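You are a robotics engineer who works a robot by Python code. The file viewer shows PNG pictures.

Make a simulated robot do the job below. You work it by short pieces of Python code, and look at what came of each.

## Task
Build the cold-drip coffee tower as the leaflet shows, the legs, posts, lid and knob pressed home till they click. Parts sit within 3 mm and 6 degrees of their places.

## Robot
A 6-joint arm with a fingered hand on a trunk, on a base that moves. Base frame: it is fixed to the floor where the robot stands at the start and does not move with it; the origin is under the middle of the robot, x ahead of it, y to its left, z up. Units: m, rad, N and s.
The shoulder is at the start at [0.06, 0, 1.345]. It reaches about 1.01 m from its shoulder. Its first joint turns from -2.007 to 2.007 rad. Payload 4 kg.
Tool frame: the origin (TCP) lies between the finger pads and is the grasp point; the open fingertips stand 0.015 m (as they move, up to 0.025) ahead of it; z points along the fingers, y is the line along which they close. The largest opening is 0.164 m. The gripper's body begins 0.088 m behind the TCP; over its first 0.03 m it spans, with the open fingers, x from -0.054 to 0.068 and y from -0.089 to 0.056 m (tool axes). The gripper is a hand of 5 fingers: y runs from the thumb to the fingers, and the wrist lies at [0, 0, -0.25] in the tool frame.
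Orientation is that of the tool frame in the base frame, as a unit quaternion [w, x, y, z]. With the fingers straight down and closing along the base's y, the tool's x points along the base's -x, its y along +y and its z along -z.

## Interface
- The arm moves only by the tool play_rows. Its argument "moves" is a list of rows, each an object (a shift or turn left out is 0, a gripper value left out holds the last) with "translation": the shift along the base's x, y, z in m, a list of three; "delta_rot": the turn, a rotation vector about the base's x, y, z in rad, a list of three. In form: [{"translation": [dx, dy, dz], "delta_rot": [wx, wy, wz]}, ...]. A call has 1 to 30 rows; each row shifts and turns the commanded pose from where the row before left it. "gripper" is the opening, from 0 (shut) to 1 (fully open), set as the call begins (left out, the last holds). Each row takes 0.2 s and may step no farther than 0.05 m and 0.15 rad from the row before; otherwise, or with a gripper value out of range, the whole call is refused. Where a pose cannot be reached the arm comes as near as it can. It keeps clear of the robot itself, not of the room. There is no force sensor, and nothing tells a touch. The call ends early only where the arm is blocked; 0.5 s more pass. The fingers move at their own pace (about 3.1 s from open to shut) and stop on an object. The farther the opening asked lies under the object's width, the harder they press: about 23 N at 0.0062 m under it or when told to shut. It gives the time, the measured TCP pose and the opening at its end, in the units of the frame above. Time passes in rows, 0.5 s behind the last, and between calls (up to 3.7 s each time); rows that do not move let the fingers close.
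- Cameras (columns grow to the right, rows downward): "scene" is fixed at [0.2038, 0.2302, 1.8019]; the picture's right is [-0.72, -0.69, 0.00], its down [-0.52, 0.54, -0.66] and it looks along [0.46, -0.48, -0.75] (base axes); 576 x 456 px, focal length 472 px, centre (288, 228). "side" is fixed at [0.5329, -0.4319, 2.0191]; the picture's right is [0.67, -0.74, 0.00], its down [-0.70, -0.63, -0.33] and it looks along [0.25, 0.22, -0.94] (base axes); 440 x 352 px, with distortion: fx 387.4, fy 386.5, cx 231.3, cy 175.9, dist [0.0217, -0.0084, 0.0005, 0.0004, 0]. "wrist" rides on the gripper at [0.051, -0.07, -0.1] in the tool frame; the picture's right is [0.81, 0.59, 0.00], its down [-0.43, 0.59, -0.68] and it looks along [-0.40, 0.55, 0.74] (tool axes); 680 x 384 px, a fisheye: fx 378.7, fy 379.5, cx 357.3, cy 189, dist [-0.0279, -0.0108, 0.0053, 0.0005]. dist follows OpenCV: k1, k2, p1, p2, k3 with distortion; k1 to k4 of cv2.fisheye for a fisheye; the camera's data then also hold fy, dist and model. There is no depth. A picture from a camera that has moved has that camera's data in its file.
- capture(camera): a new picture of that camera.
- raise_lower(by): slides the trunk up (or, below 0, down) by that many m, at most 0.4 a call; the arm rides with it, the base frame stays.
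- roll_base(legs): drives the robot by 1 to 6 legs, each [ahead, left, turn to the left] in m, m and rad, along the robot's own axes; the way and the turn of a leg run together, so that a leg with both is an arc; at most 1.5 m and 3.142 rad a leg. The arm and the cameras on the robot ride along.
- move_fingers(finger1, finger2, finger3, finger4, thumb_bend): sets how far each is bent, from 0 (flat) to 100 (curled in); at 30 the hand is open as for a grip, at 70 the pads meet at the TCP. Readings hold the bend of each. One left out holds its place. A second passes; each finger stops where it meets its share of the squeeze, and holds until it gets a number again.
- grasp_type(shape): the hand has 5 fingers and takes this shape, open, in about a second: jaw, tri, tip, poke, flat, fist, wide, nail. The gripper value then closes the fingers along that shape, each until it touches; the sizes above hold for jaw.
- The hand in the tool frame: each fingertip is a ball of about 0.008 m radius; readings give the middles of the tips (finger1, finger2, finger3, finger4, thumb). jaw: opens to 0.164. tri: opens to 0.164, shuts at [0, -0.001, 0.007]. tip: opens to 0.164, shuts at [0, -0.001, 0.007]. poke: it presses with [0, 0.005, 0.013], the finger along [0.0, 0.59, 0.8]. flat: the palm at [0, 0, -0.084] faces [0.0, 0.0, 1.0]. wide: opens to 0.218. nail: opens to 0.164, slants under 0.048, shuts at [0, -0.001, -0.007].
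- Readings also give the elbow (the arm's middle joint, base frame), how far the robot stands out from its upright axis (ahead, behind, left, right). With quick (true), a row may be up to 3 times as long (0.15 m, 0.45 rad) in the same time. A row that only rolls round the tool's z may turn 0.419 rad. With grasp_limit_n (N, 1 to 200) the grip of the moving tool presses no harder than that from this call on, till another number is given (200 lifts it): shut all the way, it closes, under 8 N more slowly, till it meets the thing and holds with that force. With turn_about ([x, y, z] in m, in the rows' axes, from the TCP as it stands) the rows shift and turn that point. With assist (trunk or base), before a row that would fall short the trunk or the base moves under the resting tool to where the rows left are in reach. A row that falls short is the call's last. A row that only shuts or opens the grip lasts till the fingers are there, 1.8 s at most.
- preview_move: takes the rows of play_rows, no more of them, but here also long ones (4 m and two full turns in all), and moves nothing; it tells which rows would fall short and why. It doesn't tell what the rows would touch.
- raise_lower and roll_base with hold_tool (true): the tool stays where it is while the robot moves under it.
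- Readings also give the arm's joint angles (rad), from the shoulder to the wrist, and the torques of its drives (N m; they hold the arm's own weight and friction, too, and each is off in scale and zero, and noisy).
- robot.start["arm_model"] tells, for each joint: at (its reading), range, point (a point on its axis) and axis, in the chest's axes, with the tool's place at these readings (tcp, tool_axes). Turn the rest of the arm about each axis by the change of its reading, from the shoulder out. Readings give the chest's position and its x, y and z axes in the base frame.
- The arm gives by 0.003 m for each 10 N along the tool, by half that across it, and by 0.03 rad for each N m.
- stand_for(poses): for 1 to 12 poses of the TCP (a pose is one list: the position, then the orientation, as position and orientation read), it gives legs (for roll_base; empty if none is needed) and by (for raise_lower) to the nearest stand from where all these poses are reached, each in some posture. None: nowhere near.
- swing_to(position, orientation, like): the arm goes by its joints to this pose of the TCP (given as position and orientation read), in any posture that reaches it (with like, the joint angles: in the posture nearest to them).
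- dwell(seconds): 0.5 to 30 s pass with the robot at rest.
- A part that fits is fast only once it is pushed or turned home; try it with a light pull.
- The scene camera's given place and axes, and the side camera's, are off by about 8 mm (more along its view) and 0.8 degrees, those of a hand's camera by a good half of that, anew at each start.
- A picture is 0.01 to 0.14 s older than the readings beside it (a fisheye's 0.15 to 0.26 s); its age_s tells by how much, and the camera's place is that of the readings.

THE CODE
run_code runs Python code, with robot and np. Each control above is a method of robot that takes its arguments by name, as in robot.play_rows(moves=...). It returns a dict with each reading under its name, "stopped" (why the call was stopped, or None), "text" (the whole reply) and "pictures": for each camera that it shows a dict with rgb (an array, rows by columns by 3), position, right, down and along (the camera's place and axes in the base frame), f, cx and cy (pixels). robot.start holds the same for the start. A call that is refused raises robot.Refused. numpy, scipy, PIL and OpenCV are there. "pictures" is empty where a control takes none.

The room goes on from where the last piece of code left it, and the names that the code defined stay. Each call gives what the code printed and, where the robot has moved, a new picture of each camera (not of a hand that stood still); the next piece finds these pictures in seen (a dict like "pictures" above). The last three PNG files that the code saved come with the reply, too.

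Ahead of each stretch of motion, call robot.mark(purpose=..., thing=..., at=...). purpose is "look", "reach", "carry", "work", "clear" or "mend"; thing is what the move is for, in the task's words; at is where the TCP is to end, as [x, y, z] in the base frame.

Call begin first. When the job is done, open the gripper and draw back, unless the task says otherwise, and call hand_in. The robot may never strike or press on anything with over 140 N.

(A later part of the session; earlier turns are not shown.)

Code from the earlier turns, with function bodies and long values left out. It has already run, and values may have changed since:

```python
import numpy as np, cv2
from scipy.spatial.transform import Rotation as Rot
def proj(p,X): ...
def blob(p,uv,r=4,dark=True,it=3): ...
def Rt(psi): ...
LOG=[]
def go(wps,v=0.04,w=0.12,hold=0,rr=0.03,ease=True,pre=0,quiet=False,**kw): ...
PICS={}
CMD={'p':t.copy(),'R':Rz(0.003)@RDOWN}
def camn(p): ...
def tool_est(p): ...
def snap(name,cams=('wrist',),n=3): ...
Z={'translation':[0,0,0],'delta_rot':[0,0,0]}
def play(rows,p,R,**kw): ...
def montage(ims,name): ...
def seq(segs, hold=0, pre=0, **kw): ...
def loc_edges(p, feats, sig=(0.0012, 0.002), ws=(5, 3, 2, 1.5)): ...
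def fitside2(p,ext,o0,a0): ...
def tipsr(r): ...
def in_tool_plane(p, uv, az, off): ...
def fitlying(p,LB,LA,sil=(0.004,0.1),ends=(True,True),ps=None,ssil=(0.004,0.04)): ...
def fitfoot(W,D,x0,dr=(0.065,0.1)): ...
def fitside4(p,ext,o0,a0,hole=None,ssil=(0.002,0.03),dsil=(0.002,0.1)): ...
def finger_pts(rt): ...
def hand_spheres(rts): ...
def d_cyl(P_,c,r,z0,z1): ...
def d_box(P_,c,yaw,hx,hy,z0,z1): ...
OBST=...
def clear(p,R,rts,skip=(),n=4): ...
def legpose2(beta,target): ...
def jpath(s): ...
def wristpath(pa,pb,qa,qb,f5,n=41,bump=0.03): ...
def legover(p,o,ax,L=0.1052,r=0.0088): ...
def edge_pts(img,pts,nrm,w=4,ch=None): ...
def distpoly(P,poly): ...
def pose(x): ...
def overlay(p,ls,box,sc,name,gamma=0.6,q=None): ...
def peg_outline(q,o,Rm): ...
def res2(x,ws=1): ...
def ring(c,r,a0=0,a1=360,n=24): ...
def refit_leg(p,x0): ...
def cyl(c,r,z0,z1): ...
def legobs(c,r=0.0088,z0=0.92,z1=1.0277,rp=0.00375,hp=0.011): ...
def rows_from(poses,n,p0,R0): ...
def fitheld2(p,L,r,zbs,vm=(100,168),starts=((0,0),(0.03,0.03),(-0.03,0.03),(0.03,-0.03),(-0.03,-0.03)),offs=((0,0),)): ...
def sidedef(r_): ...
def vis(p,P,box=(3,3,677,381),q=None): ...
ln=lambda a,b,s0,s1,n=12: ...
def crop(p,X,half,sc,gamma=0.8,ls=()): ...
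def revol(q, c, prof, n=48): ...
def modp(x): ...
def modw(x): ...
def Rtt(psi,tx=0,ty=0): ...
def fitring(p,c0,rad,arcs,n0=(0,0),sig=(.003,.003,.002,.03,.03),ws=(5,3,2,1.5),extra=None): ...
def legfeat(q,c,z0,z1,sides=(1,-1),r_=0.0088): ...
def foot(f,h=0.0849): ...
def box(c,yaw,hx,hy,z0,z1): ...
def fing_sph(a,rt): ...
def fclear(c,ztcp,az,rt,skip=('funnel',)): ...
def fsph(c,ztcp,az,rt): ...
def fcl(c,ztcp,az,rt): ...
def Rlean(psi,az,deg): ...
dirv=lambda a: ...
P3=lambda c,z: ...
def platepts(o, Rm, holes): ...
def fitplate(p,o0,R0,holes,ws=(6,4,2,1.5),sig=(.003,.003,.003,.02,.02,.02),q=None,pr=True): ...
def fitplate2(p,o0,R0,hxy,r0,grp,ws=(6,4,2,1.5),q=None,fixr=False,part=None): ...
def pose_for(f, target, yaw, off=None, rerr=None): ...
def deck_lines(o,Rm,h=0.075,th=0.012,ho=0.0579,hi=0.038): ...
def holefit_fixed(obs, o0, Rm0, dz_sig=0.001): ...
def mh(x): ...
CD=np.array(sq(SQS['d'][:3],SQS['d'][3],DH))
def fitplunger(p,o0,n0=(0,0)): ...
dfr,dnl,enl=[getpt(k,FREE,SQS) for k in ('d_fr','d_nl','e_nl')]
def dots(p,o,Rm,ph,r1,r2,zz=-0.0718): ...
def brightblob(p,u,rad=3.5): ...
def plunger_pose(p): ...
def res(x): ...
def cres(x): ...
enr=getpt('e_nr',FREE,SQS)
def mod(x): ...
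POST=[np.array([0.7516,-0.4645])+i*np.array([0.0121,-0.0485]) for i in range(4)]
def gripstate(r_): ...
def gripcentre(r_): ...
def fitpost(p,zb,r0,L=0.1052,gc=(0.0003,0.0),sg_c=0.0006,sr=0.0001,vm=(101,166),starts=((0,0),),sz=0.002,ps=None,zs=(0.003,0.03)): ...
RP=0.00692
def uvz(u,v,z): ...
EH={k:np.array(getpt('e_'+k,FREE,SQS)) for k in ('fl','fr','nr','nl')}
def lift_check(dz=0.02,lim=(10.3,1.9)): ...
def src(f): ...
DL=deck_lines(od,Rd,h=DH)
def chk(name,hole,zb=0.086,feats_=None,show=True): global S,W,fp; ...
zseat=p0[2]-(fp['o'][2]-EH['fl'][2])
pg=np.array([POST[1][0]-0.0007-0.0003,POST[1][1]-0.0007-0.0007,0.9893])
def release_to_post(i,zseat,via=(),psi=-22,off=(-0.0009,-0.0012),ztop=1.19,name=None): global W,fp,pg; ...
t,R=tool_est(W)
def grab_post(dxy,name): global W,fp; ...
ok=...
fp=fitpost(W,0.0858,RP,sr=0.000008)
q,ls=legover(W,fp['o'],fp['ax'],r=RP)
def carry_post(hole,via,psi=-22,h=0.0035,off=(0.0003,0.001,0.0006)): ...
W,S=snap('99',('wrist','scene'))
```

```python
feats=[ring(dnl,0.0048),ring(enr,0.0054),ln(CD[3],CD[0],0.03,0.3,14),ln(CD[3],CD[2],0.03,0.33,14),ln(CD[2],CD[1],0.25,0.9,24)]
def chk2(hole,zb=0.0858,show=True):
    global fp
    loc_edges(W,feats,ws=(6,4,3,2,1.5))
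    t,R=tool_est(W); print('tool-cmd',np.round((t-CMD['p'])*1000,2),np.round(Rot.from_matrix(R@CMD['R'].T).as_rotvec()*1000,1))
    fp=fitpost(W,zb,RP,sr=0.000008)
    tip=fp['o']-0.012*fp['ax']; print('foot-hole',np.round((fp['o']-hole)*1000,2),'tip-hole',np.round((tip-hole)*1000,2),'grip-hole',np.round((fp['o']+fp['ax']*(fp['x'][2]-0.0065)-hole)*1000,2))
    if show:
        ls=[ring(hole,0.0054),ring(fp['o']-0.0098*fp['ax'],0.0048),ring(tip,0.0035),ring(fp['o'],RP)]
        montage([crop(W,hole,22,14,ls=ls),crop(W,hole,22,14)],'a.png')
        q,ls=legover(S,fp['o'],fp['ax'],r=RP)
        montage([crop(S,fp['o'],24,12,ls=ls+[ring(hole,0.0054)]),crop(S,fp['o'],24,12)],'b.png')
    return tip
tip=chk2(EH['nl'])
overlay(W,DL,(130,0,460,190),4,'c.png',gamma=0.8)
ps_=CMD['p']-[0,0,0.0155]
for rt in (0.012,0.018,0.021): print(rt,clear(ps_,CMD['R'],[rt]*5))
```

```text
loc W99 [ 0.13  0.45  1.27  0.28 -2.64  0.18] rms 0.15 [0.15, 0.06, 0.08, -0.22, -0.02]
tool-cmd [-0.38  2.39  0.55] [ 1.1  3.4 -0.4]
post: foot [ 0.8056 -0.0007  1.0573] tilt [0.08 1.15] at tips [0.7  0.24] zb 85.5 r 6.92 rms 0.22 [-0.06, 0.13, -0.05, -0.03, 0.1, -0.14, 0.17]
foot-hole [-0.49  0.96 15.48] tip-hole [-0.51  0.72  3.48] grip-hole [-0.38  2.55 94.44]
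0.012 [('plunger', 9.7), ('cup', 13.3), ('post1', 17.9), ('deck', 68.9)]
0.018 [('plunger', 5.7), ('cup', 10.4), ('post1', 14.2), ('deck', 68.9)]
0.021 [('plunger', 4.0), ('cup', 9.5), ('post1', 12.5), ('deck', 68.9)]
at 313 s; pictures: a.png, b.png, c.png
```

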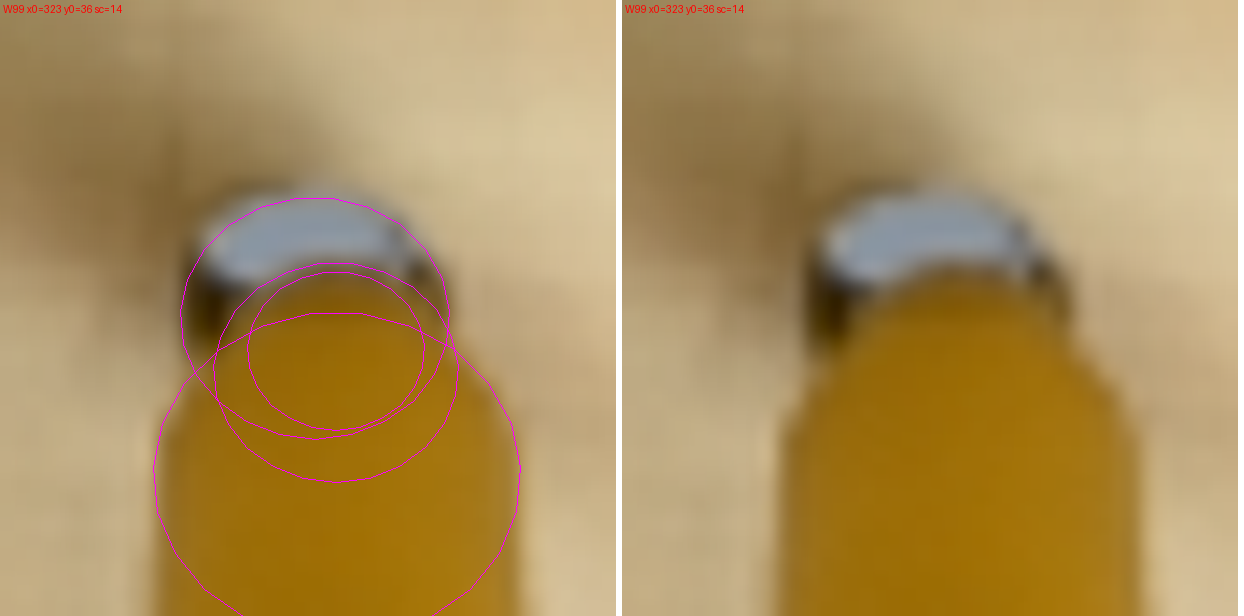

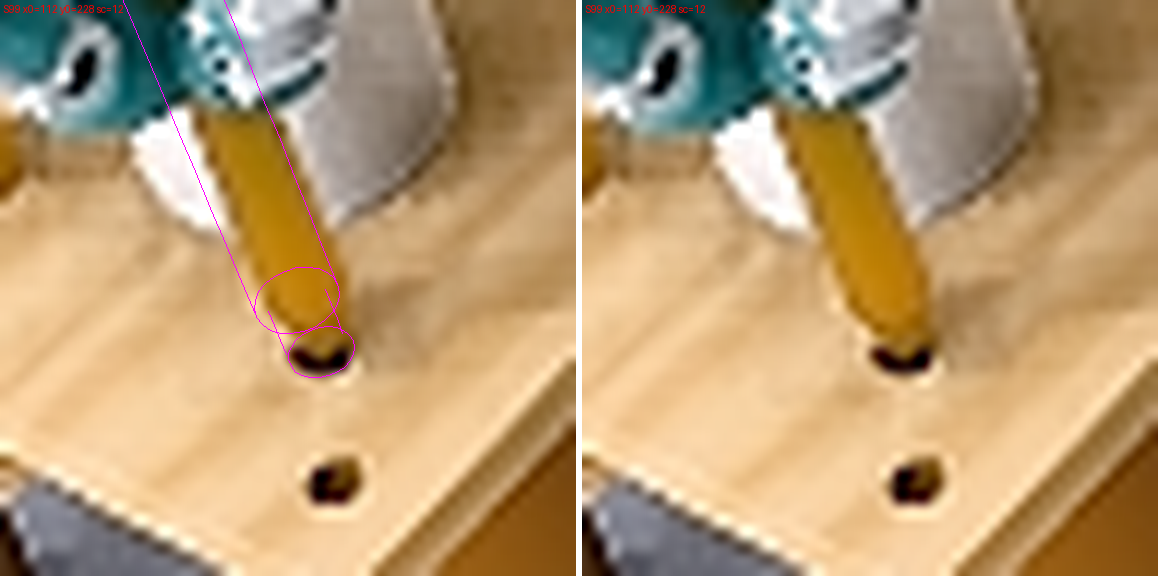

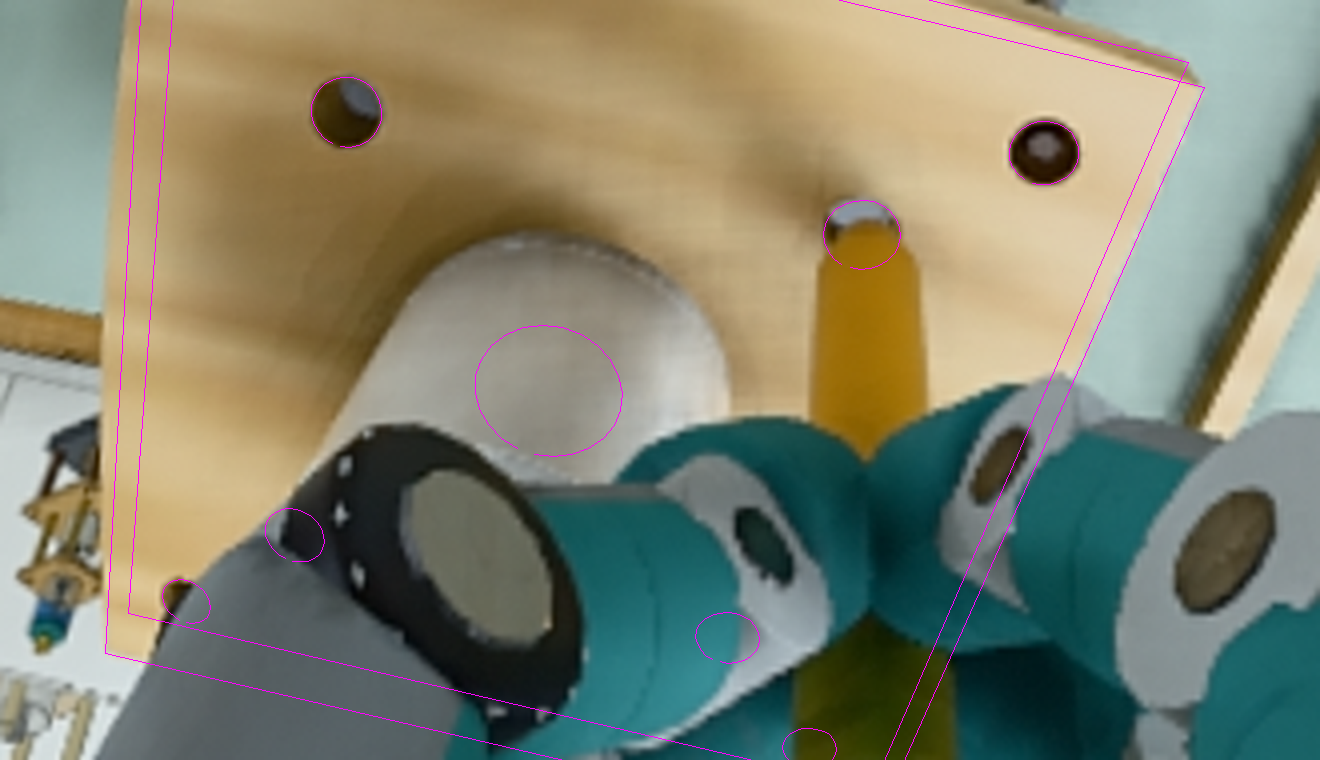

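```python
def insert(hole,name,left=0.004):
    global W,S,zseat
    tip=fp['o']-0.012*fp['ax']; g=fp['o']+fp['ax']*(fp['x'][2]-0.0065)
    p0=CMD['p'].copy(); R_=CMD['R']; d=hole-tip; h=-d[2]; d[2]=0; dg=hole-g; dg[2]=0
    zseat=p0[2]-(fp['o'][2]-hole[2])
    e=p0+dg; e[2]=zseat+left
    r=go([(p0+d+[0,0,-max(h-0.002,0)],R_),(p0+d+[0,0,-h-0.003],R_),(e,R_)],v=0.003,hold=2,rr=0.0005); sidedef(r)
    W,S=snap(name,('wrist','scene')); return chk2(hole)
tip=insert(EH['nl'],'100')
```

```text
t 315.3 cmd [ 0.8071 -0.0045  1.1307] read-cmd [-0.7  1.3  1.5] rot [ 0.8  3.9 -2.6] gap 0.0071
   bend [68.0, 67.0, 68.0, 68.0, 69.0] tq [-0.68, -23.21, -0.48, -8.63, -0.1, 0.1, -0.05] q [-0.63, 0.639, 0.0, 1.606, 0.005, 0.897, -0.56] chest [0.277, -0.3463, 1.3442]
   r [11.9 12.9 13.9 12.1 10.6] side [-0.2 -0.4 -0.4 -1.   0.4] z [6.1 8.  6.8 6.7 6.8]
   snap 100 cam-cmd [-1.5  0.9  2. ] rot [2.2 2.8 0.5]
  loc W100 [-1.    0.12  0.54 -0.28 -1.77 -1.02] rms 0.11 [0.1, 0.05, 0.06, -0.11, -0.02]
tool-cmd [-0.34  0.66  1.38] [ 3.1  4.5 -0.2]
post: foot [ 0.806  -0.0023  1.0466] tilt [ 0.15 -0.82] at tips [0.66 0.18] zb 85.5 r 6.92 rms 0.17 [-0.04, 0.03, -0.11, 0.11, 0.04, -0.05, -0.05]
foot-hole [-0.16 -0.66  4.77] tip-hole [-0.19 -0.49 -7.23] grip-hole [ 0.05 -1.79 83.8 ]
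at 315 s; pictures: scene, wrist, side, a.png, b.png
```

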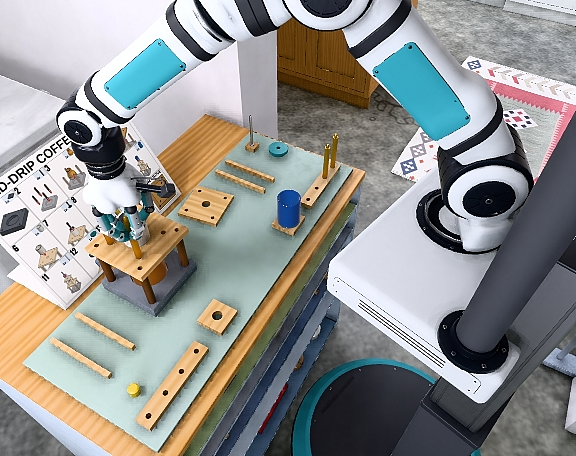

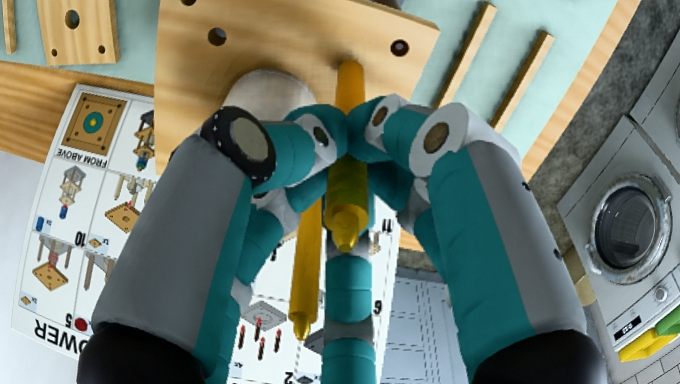

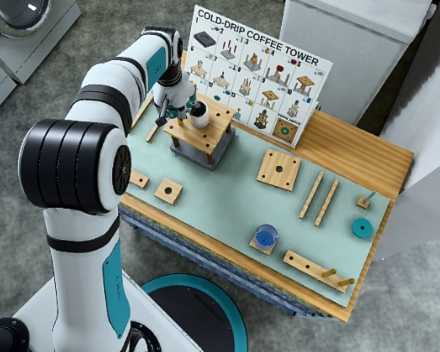

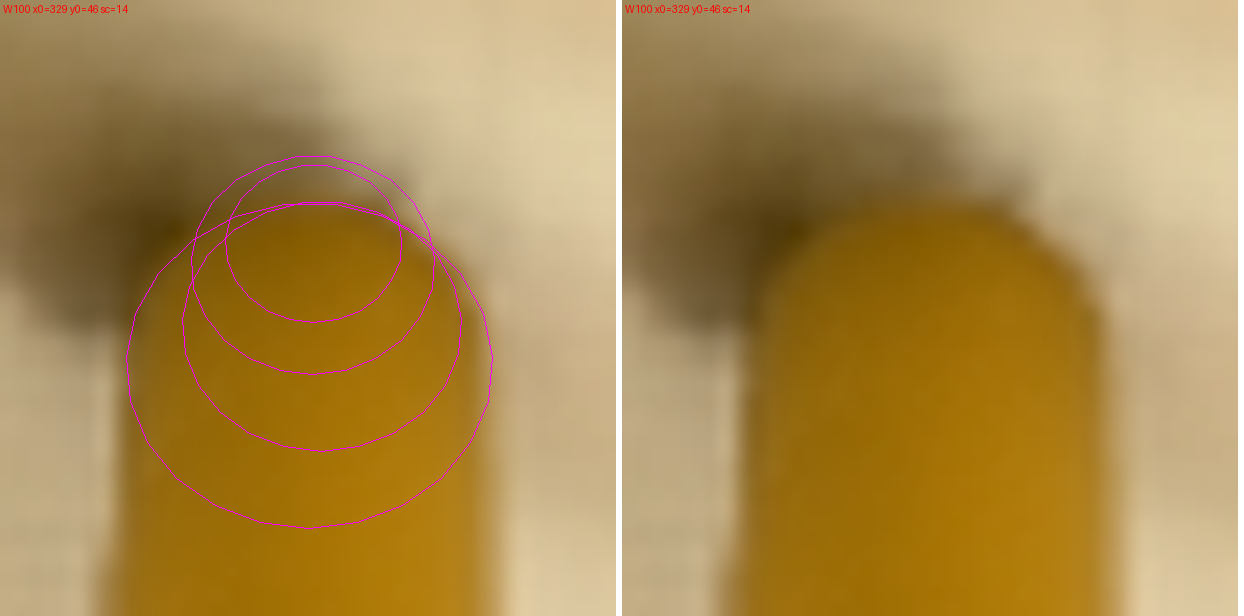

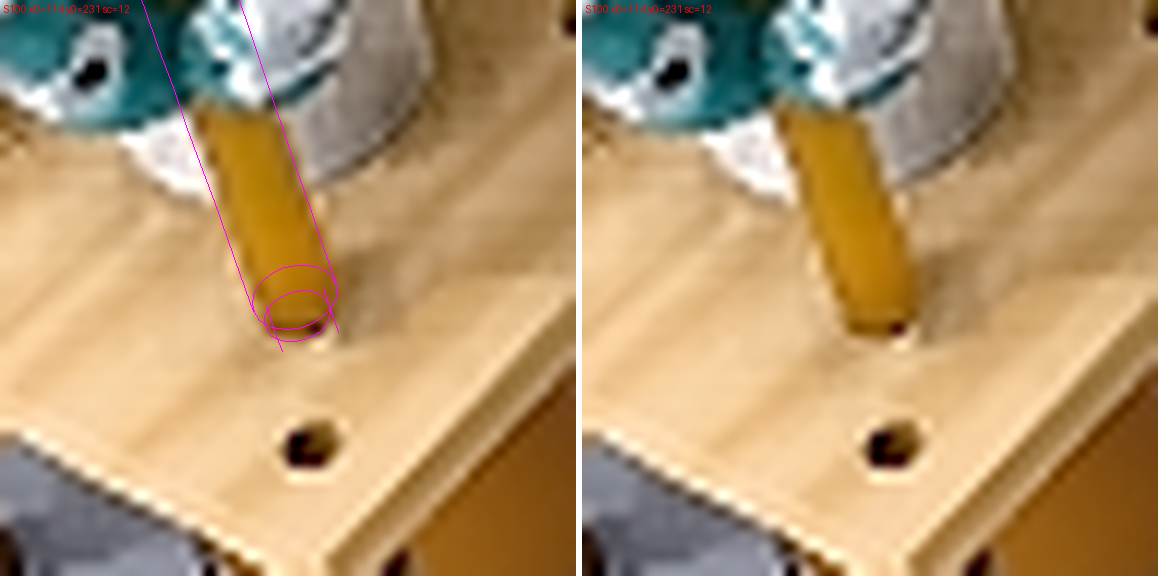

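```python
def press_pull(hole,thing,n1,n2,gain=0.8):
    global W,S,zseat
    g=fp['o']+fp['ax']*(fp['x'][2]-0.0065); dg=(hole-g)*gain; p0=CMD['p'].copy(); R_=CMD['R']
    zseat=p0[2]-(fp['o'][2]-hole[2])+(fp['t'][2]-p0[2]-0.0007)
    x,y=p0[0]+dg[0],p0[1]+dg[1]
    robot.mark(purpose='work',thing=thing+': press home',at=[float(x),float(y),float(zseat)])
    r=go([(np.array([x,y,zseat+0.001]),R_),(np.array([x,y,zseat-0.0055]),R_)],v=0.003,hold=2,rr=0.0005,grasp_limit_n=14); sidedef(r)
    W,S=snap(n1,('wrist','scene')); chk2(hole,show=False)
    if fp['o'][2]-hole[2]>0.0012: print('not seated'); return
    robot.mark(purpose='work',thing=thing+': light pull to check the click',at=[float(x),float(y),float(zseat+0.002)])
    r=go([(np.array([x,y,zseat+0.002]),R_)],v=0.004,hold=2); sidedef(r)
    W,S=snap(n2,('wrist','scene')); chk2(hole)
press_pull(EH['nl'],'post 2','101','102')
```

```text
t 316.7 cmd [ 0.807  -0.0031  1.1211] read-cmd [-0.5  2.1  5.1] rot [ 2.  -0.4 -0.6] gap 0.0084
   bend [69.0, 68.0, 68.0, 68.0, 68.0] tq [-1.08, -17.13, -0.33, -6.05, 0.04, 0.0, -0.09] q [-0.632, 0.653, 0.0, 1.599, 0.003, 0.888, -0.557] chest [0.2765, -0.346, 1.3457]
   r [11.9 12.  13.9 11.9 10.5] side [-0.2  0.4 -0.4  0.   0.1] z [6.1 7.2 6.8 6.7 6.2]
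   snap 101 cam-cmd [-0.6  1.2  5.3] rot [ 1.7  0.1 -2.1]
  loc W101 [-0.89  0.03  0.11 -1.13 -1.99 -0.21] rms 0.14 [0.24, 0.1, 0.1, -0.14, -0.02]
tool-cmd [-0.25  1.09  5.05] [ 2.6  1.7 -0.3]
post: foot [ 0.8063 -0.0016  1.0418] tilt [0.02 0.1 ] at tips [0.63 0.25] zb 84.3 r 6.92 rms 0.24 [-0.01, 0.04, -0.3, 0.03, 0.75, 0.09, 0.28]
foot-hole [ 0.14 -0.01  0.02] tip-hole [  0.13  -0.03 -11.98] grip-hole [ 0.17  0.12 77.87]
t 317.8 cmd [ 0.807  -0.0031  1.1286] read-cmd [ 1.1  1.6 -0.1] rot [ 1.1  5.9 -2.6] gap 0.0081
   bend [69.0, 68.0, 68.0, 68.0, 68.0] tq [-1.23, -24.43, -0.27, -10.24, 0.07, 0.25, -0.01] q [-0.632, 0.648, 0.0, 1.599, 0.005, 0.897, -0.557] chest [0.2774, -0.3463, 1.3441]
   r [11.9 12.  13.9 11.9 10.5] side [-0.2  0.4 -0.4  0.   0.1] z [6.1 7.2 6.8 6.7 6.2]
   snap 102 cam-cmd [0.4 0.9 0.9] rot [-1.   4.6 -1.3]
  loc W102 [ 0.98 -3.74  1.03 12.39  5.58 -1.07] rms 0.13 [0.16, 0.01, 0.02, -0.14, -0.02]
tool-cmd [-0.15  1.01 -1.82] [ 3.5 -7.1 -6.5]
post: foot [ 0.8059 -0.0019  1.0429] tilt [-0.07 -0.15] at tips [ 1.03 -0.49] zb 83.9 r 6.92 rms 0.38 [-0.09, 0.09, -0.66, 0.14, 1.27, -0.04, 0.56]
foot-hole [-0.22 -0.28  1.13] tip-hole [ -0.21  -0.25 -10.87] grip-hole [-0.32 -0.48 78.5 ]
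at 318 s; pictures: scene, wrist, side, a.png, b.png
```

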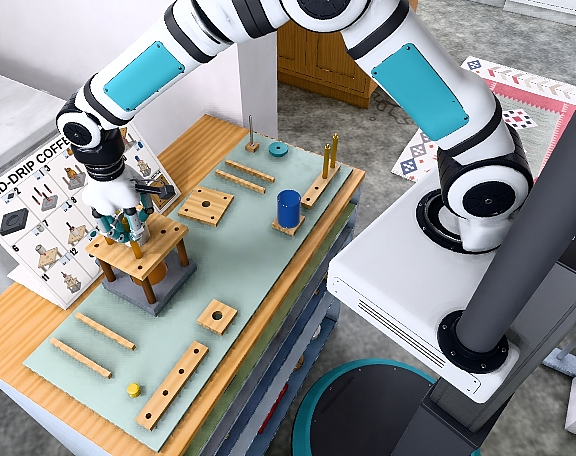

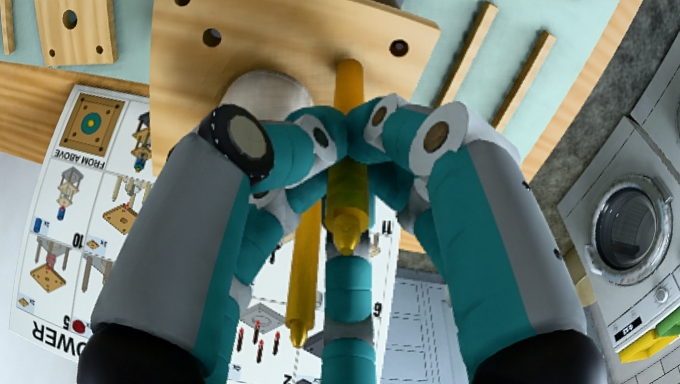

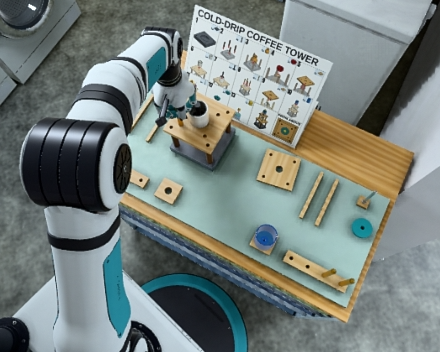

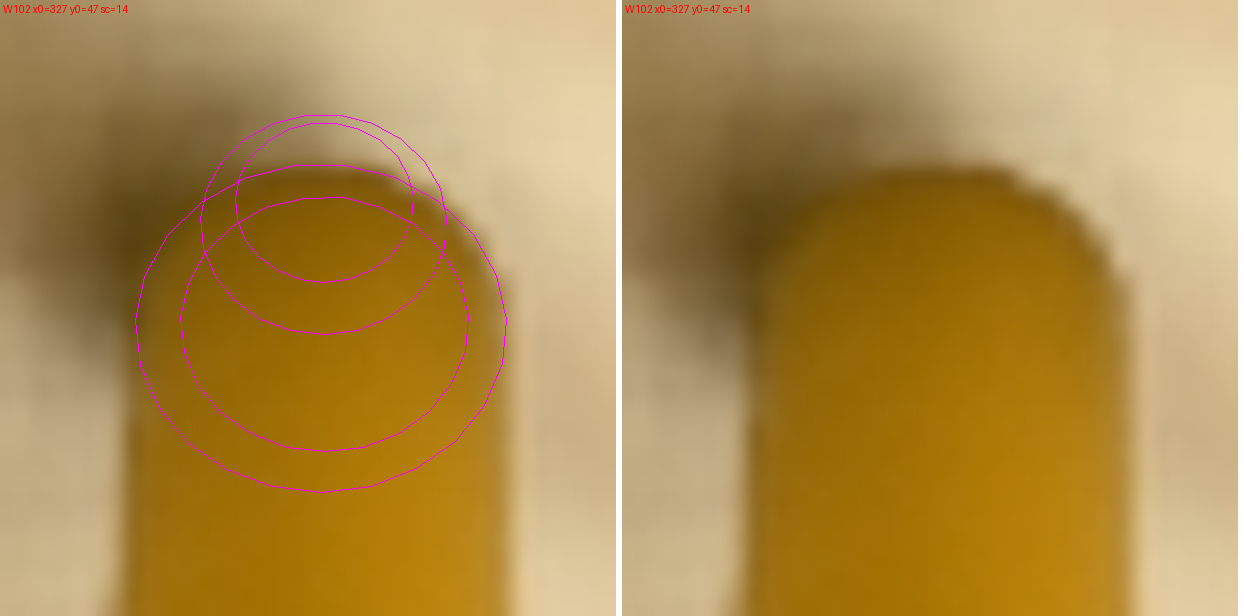

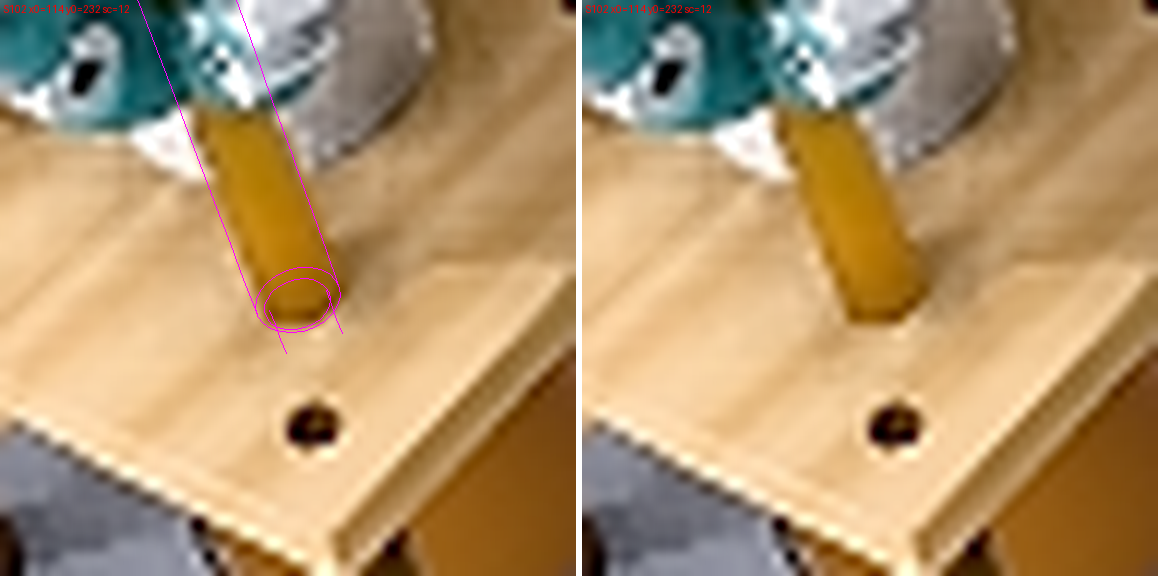

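```python
A_=PICS['W101'];B_=PICS['W102']
for p_ in (PICS['W100'],A_,B_):
    q=camn(p_); u=proj(q,dnl)[0]; ub=blob(p_,u,10.5,it=4); 
    # top edge of the foot along the post's centre column
    uf=proj(q,EH['nl'])[0]; col=p_['rgb'][40:80,int(round(uf[0]))-2:int(round(uf[0]))+3].mean(1); bl_=col[:,2]
    k=np.argmin(np.diff(bl_)); print(p_['name'],'hole',np.round(ub,2),'uf',np.round(uf,2),'edge',40+k+0.5,np.round(bl_[k-2:k+4]))
montage([overlay(A_,[],(310,30,450,100),4,None,gamma=0.9),overlay(B_,[],(310,30,450,100),4,None,gamma=0.9)],'a.png')
montage([crop(PICS['S101'],EH['nl'],30,10),crop(PICS['S102'],EH['nl'],30,10)],'b.png')
montage([overlay(A_,[],(310,170,390,270),6,None,gamma=0.9),overlay(B_,[],(310,170,390,270),6,None,gamma=0.9)],'c.png')
```

```text
W100 hole [399.17  47.8 ] uf [351.5   68.91] edge 59.5 [63. 55. 45. 25.  8.  3.]
W101 hole [398.    49.75] uf [348.84  71.49] edge 59.5 [78. 73. 70. 34.  5.  4.]
W102 hole [398.58  47.83] uf [349.68  69.76] edge 58.5 [89. 79. 55. 13.  4.  2.]
at 318 s; pictures: a.png, b.png, c.png
```

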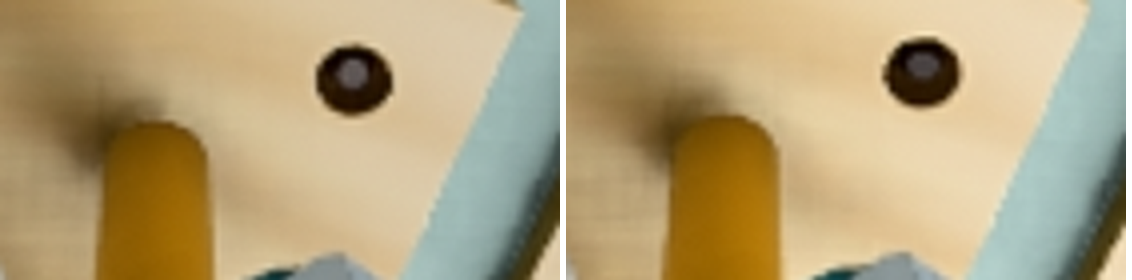

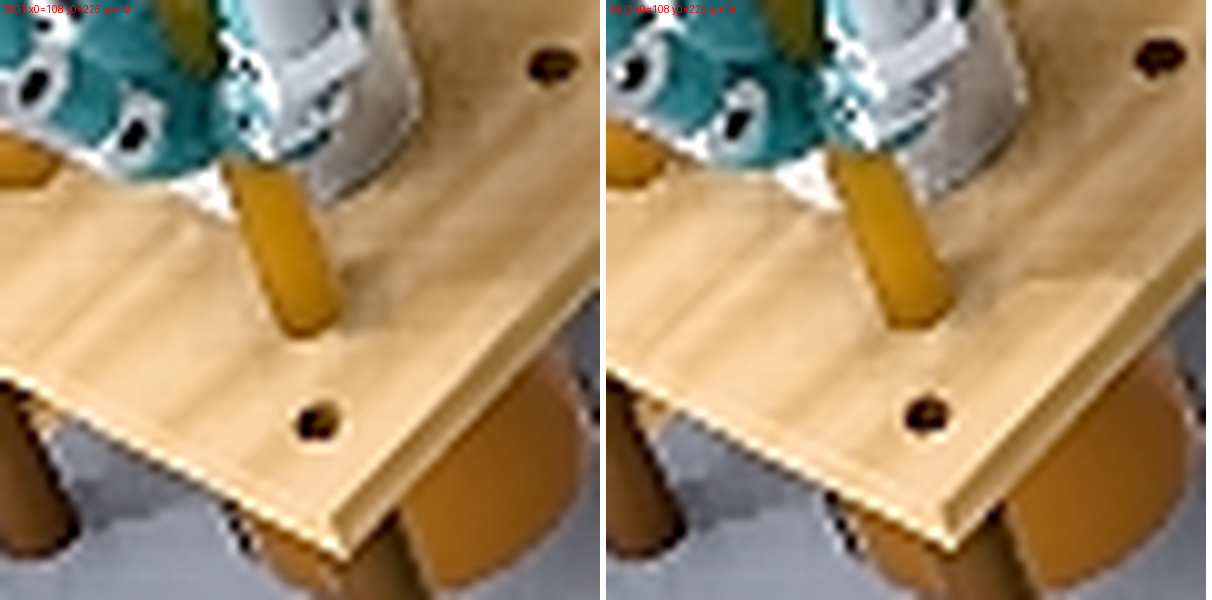

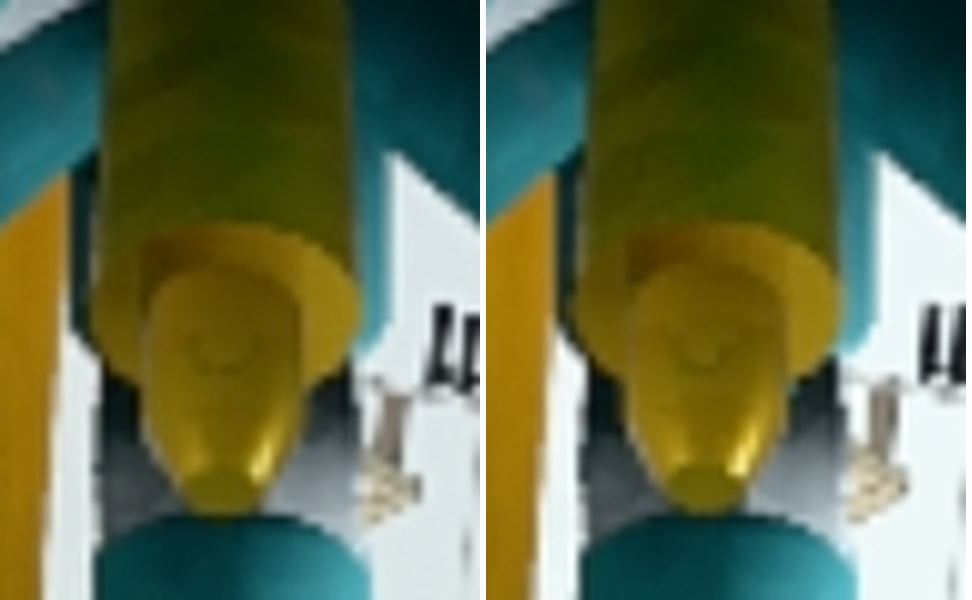

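```python
OBST['post2']=cyl(EH['nl'],0.007,1.04,1.158)
def release_to_post(i,zseat,via=(),psi=-22,off=(0.0003,-0.0008),ztop=1.19,name=None):
    global W,fp,pg
    p0=CMD['p'].copy(); R_=CMD['R']
    robot.mark(purpose='clear',thing='post %d'%i,at=[float(p0[0]),float(p0[1]),ztop])
    ps_=np.array([p0[0],p0[1],zseat])
    r=play([{'translation':[0,0,float(zseat-p0[2])],'delta_rot':[0,0,0]}],ps_,R_)
    r=play([Z]*2,ps_,R_,gripper=0.105,grasp_limit_n=8)
    pg=np.array([POST[i][0]+off[0],POST[i][1]+off[1],0.9893]); Rg=Rt(psi)
    robot.mark(purpose='reach',thing='post %d'%(i+1),at=[float(x) for x in pg])
    wps=[(np.array([p0[0],p0[1],ztop]),R_)]+[(np.array(v),Rg) for v in via]+[(pg+[0,0.02,0.13],Rg),(pg+[0,0,0.065],Rg)]
    r=seq([(wps,dict(v=0.042,rr=0.018)),([(pg,Rg)],dict(v=0.016))],hold=2); sidedef(r)
    W=snap(name,('wrist',))
    W=W[0] if isinstance(W,list) else W
    t,R=tool_est(W); print(t-CMD['p'])
    fp=fitpost(W,t[2]-0.9045,RP,sr=0.0002,sg_c=0.003,vm=(85,140),sz=0.0003)
    fp=fitpost(W,t[2]-0.9045,RP,sr=0.000008,sg_c=0.003,vm=(85,140),sz=0.0003)
    q,ls=legover(W,fp['o'],fp['ax'],r=RP); overlay(W,ls,(230,0,460,290),3,'a.png',gamma=0.8)
release_to_post(2,zseat-0.0011,via=[(0.80,-0.07,1.20)],name='103')
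```

```text
t 318.4 cmd [ 0.807  -0.0031  1.1255] read-cmd [-0.   0.9  0.5] rot [ 1.1  5.9 -0.2] gap 0.0080
   bend [69.0, 68.0, 68.0, 68.0, 68.0] tq [-0.47, -23.8, -0.18, -9.62, -0.09, -0.19, -0.07] q [-0.632, 0.651, 0.0, 1.6, 0.005, 0.892, -0.557] chest [0.2769, -0.3463, 1.3442]
t 319.7 cmd [ 0.807  -0.0031  1.1255] read-cmd [0.3 1.5 2.3] rot [ 0.8  3.9 -2.6] gap 0.0252
   bend [64.0, 64.0, 64.0, 64.0, 64.0] tq [-0.96, -23.3, -0.18, -8.74, 0.05, 0.1, -0.06] q [-0.632, 0.651, 0.0, 1.599, 0.003, 0.894, -0.557] chest [0.277, -0.3465, 1.3441]
t 325.4 cmd [ 0.7761 -0.5623  0.9893] read-cmd [-0.1  3.   0.9] rot [ 1.1  5.9 -2.6] gap 0.0253
   bend [64.0, 64.0, 64.0, 64.0, 64.0] tq [-0.89, -21.02, -0.31, -6.11, -0.12, 0.01, -0.02] q [0.447, 0.735, 0.0, 1.925, -0.002, 0.487, -1.632] chest [0.2767, -0.3482, 1.3454]
   r [20.4 20.6 19.3 20.6 19.9] side [0.  0.1 0.1 0.6 0.2] z [6.6 7.1 6.8 6.  5.9]
   snap 103 cam-cmd [-0.3  2.2  2.6] rot [ 1.2  3.9 -2.2]
[-0.0002  0.0026  0.0017]
post: foot [ 0.7757 -0.5604  0.9046] tilt [0.1  0.12] at tips [-0.2  -0.53] zb 86.4 r 6.88 rms 0.18 [-0.03, 0.1, -0.05, 0.08, -0.02, 0.08, 0.22]
post: foot [ 0.7759 -0.5604  0.9044] tilt [0.15 0.14] at tips [-0.34 -0.35] zb 86.7 r 6.92 rms 0.19 [-0.05, 0.15, -0.04, 0.1, -0.04, 0.06, 0.15]
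at 325 s; pictures: scene, wrist, side, a.png
```

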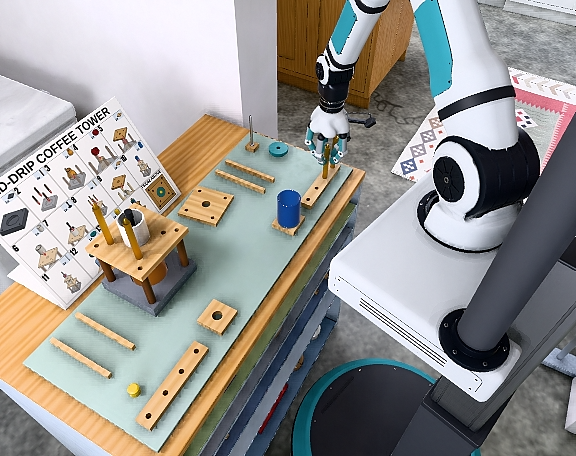

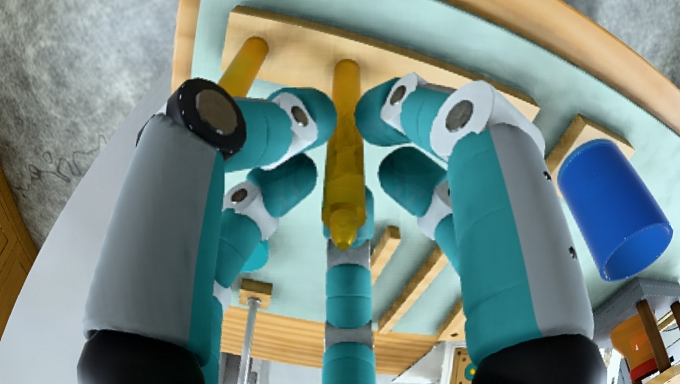

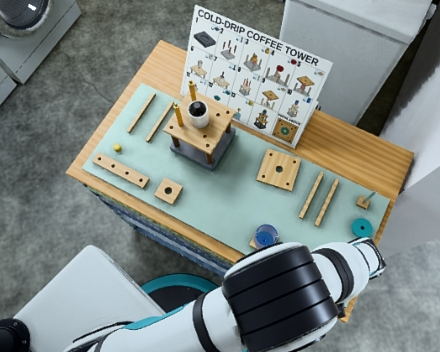

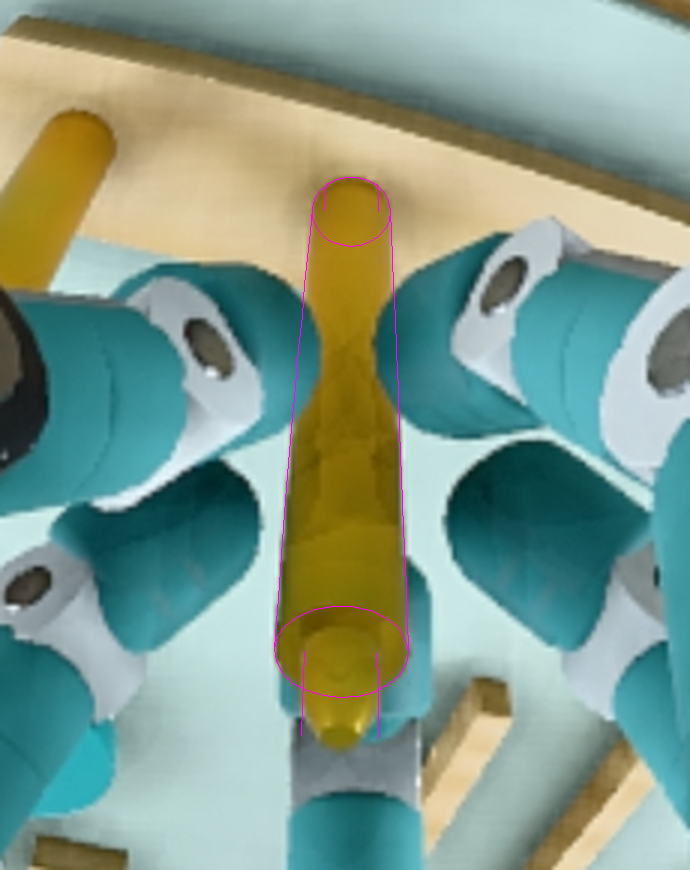

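```python
ok=grab_post((0.0,0.0),'104'); print(ok)
if ok:
    robot.mark(purpose='carry',thing='post 3',at=[float(EH['fr'][0]),float(EH['fr'][1]),1.128])
    ok=lift_check(); print(ok)
W=snap('104',('wrist',)); W=W[0] if isinstance(W,list) else W
fp=fitpost(W,0.0864,RP,sr=0.000008)
q,ls=legover(W,fp['o'],fp['ax'],r=RP); overlay(W,ls,(230,0,460,290),3,'a.png',gamma=0.8)
for k in ('fr','nr'):
    for psi in (-40,-31,-22,-13,-4,5,14):
        print(k,psi,clear(np.array([*EH[k][:2],1.127]),Rt(psi),[0.012]*5),clear(np.array([*EH[k][:2],1.127]),Rt(psi),[0.0195]*5,n=2))
```

```text
t 327.0 cmd [ 0.7761 -0.5623  0.9893] read-cmd [-0.1  3.   0.7] rot [ 1.1  5.9 -2.6] gap 0.0086
   bend [68.0, 68.0, 68.0, 68.0, 68.0] tq [-0.91, -21.9, -0.22, -6.29, 0.0, 0.06, -0.09] q [0.447, 0.735, 0.0, 1.925, -0.002, 0.485, -1.632] chest [0.2767, -0.3483, 1.3454]
   r [12.6 12.6 12.5 12.9 12.9] side [-0.   0.6 -0.2 -0.4  0.1] z [7.2 7.4 6.7 6.4 6.6]
True
t 328.4 cmd [ 0.7761 -0.5623  1.0093] read-cmd [-0.2  2.6  0.4] rot [ 1.1  5.9 -2.6] gap 0.0086
   bend [68.0, 68.0, 68.0, 68.0, 68.0] tq [-0.48, -21.12, -0.59, -7.06, -0.03, 0.18, -0.13] q [0.447, 0.688, 0.0, 1.937, -0.002, 0.52, -1.632] chest [0.2767, -0.3482, 1.3454]
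   r [12.6 12.6 12.5 12.9 12.9] side [-0.   0.6 -0.2 -0.4  0.1] z [7.2 7.4 6.7 6.4 6.6]
True
   snap 104 cam-cmd [-0.7  1.7  0.5] rot [ 2.2  2.6 -1.8]
post: foot [ 0.7753 -0.5617  0.9251] tilt [-0.79  0.18] at tips [ 0.84 -1.71] zb 84.6 r 6.92 rms 0.36 [-0.29, 0.13, 0.09, -0.06, 0.28, 0.02, 0.39]
fr -40 [('plunger', 11.5), ('cup', 15.1), ('post1', 18.2), ('post2', 45.9)] [('plunger', 6.3), ('cup', 11.1)]
fr -31 [('plunger', 13.4), ('post1', 14.8), ('cup', 15.5), ('post2', 48.6)] [('post1', 9.0), ('plunger', 9.0)]
fr -22 [('post1', 13.7), ('cup', 16.1), ('plunger', 16.3), ('post2', 52.8)] [('post1', 7.4), ('cup', 12.5)]
fr -13 [('post1', 15.0), ('cup', 16.8), ('plunger', 19.1), ('post2', 57.7)] [('post1', 9.3), ('cup', 13.5)]
fr -4 [('plunger', 15.6), ('cup', 16.0), ('post1', 18.6), ('post2', 52.4)] [('plunger', 12.2), ('cup', 12.3)]
fr 5 [('plunger', 12.9), ('cup', 15.4), ('post1', 23.8), ('post2', 48.3)] [('plunger', 8.4), ('cup', 11.5)]
fr 14 [('plunger', 11.2), ('cup', 15.1), ('post1', 29.4), ('post2', 45.7)] [('plunger', 6.0), ('cup', 11.1)]
nr -40 [('cup', 15.8), ('plunger', 15.8), ('post2', 18.2), ('post1', 52.8)] [('cup', 12.2), ('plunger', 12.5)]
nr -31 [('post2', 14.8), ('cup', 16.6), ('plunger', 19.3), ('post1', 57.7)] [('post2', 9.0), ('cup', 13.3)]
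nr -22 [('post2', 13.7), ('cup', 15.9), ('plunger', 16.0), ('post1', 52.4)] [('post2', 7.4), ('cup', 12.3)]
nr -13 [('plunger', 13.2), ('post2', 15.0), ('cup', 15.3), ('post1', 48.3)] [('plunger', 8.7), ('post2', 9.3)]
nr -4 [('plunger', 11.3), ('cup', 14.9), ('post2', 18.6), ('post1', 45.7)] [('plunger', 6.1), ('cup', 11.0)]
nr 5 [('plunger', 10.7), ('cup', 14.7), ('post2', 23.8), ('post1', 44.9)] [('plunger', 5.2), ('cup', 10.8)]
nr 14 [('plunger', 11.3), ('cup', 14.8), ('post2', 29.4), ('post1', 45.9)] [('plunger', 6.1), ('cup', 10.9)]
at 328 s; pictures: scene, wrist, side, a.png
```

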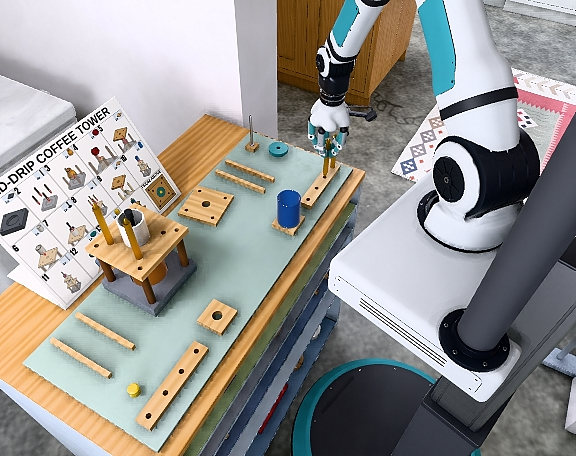

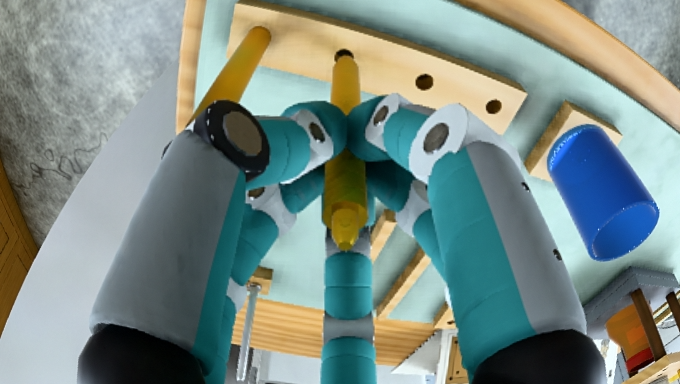

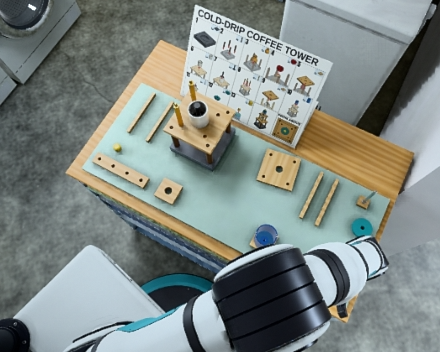

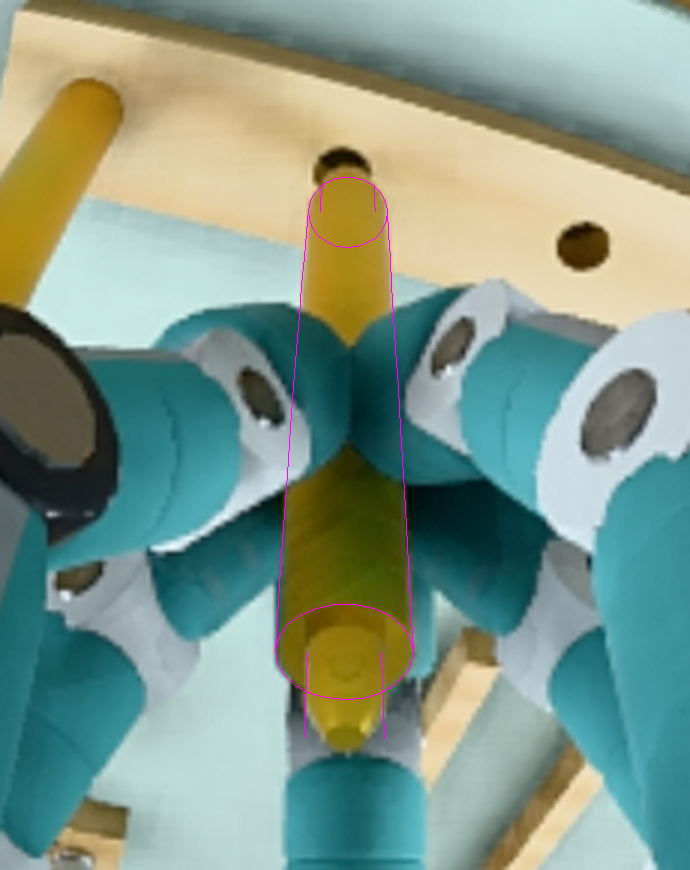

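```python
fp=fitpost(W,0.0860,RP,sr=0.000008,gc=(0,0),sg_c=0.00005)
carry_post(EH['fr'],[uvz(0.67,-0.64,1.15),uvz(0.845,-0.35,1.16)],psi=-13,off=(0.0,0.0013,0.0008))
W,S=snap('105',('wrist','scene'))
overlay(W,DL,(0,0,680,384),2,'a.png',gamma=0.8)
```

```text
post: foot [ 0.7753 -0.5616  0.925 ] tilt [-0.75  0.21] at tips [ 0.76 -1.61] zb 84.8 r 6.92 rms 0.36 [-0.26, 0.12, 0.09, -0.06, 0.32, 0.03, 0.45]
hover [ 0.8974 -0.0572  1.1412] [('post1', 20.6), ('plunger', 26.5), ('cup', 28.0), ('deck', 83.4)] [('post1', 7.0), ('cup', 8.1), ('plunger', 14.2), ('post2', 52.7)]
t 334.7 cmd [ 0.8974 -0.0572  1.1412] read-cmd [0.4 1.5 0.9] rot [ 0.7  6.  -3.7] gap 0.0096
   bend [68.0, 68.0, 68.0, 68.0, 68.0] tq [-0.81, -25.22, -0.22, -9.84, 0.02, 0.1, -0.08] q [-0.478, 0.747, 0.0, 1.389, 0.003, 1.007, -0.864] chest [0.2777, -0.3456, 1.3448]
   r [11.9 12.2 12.5 12.9 12.9] side [ 1.  -0.  -0.2 -0.4  0.1] z [6.8 6.1 6.7 6.4 6.6]
   snap 105 cam-cmd [-1.8  1.   0.2] rot [ 0.1  4.  -4.6]
at 335 s; pictures: scene, wrist, side, a.png
```

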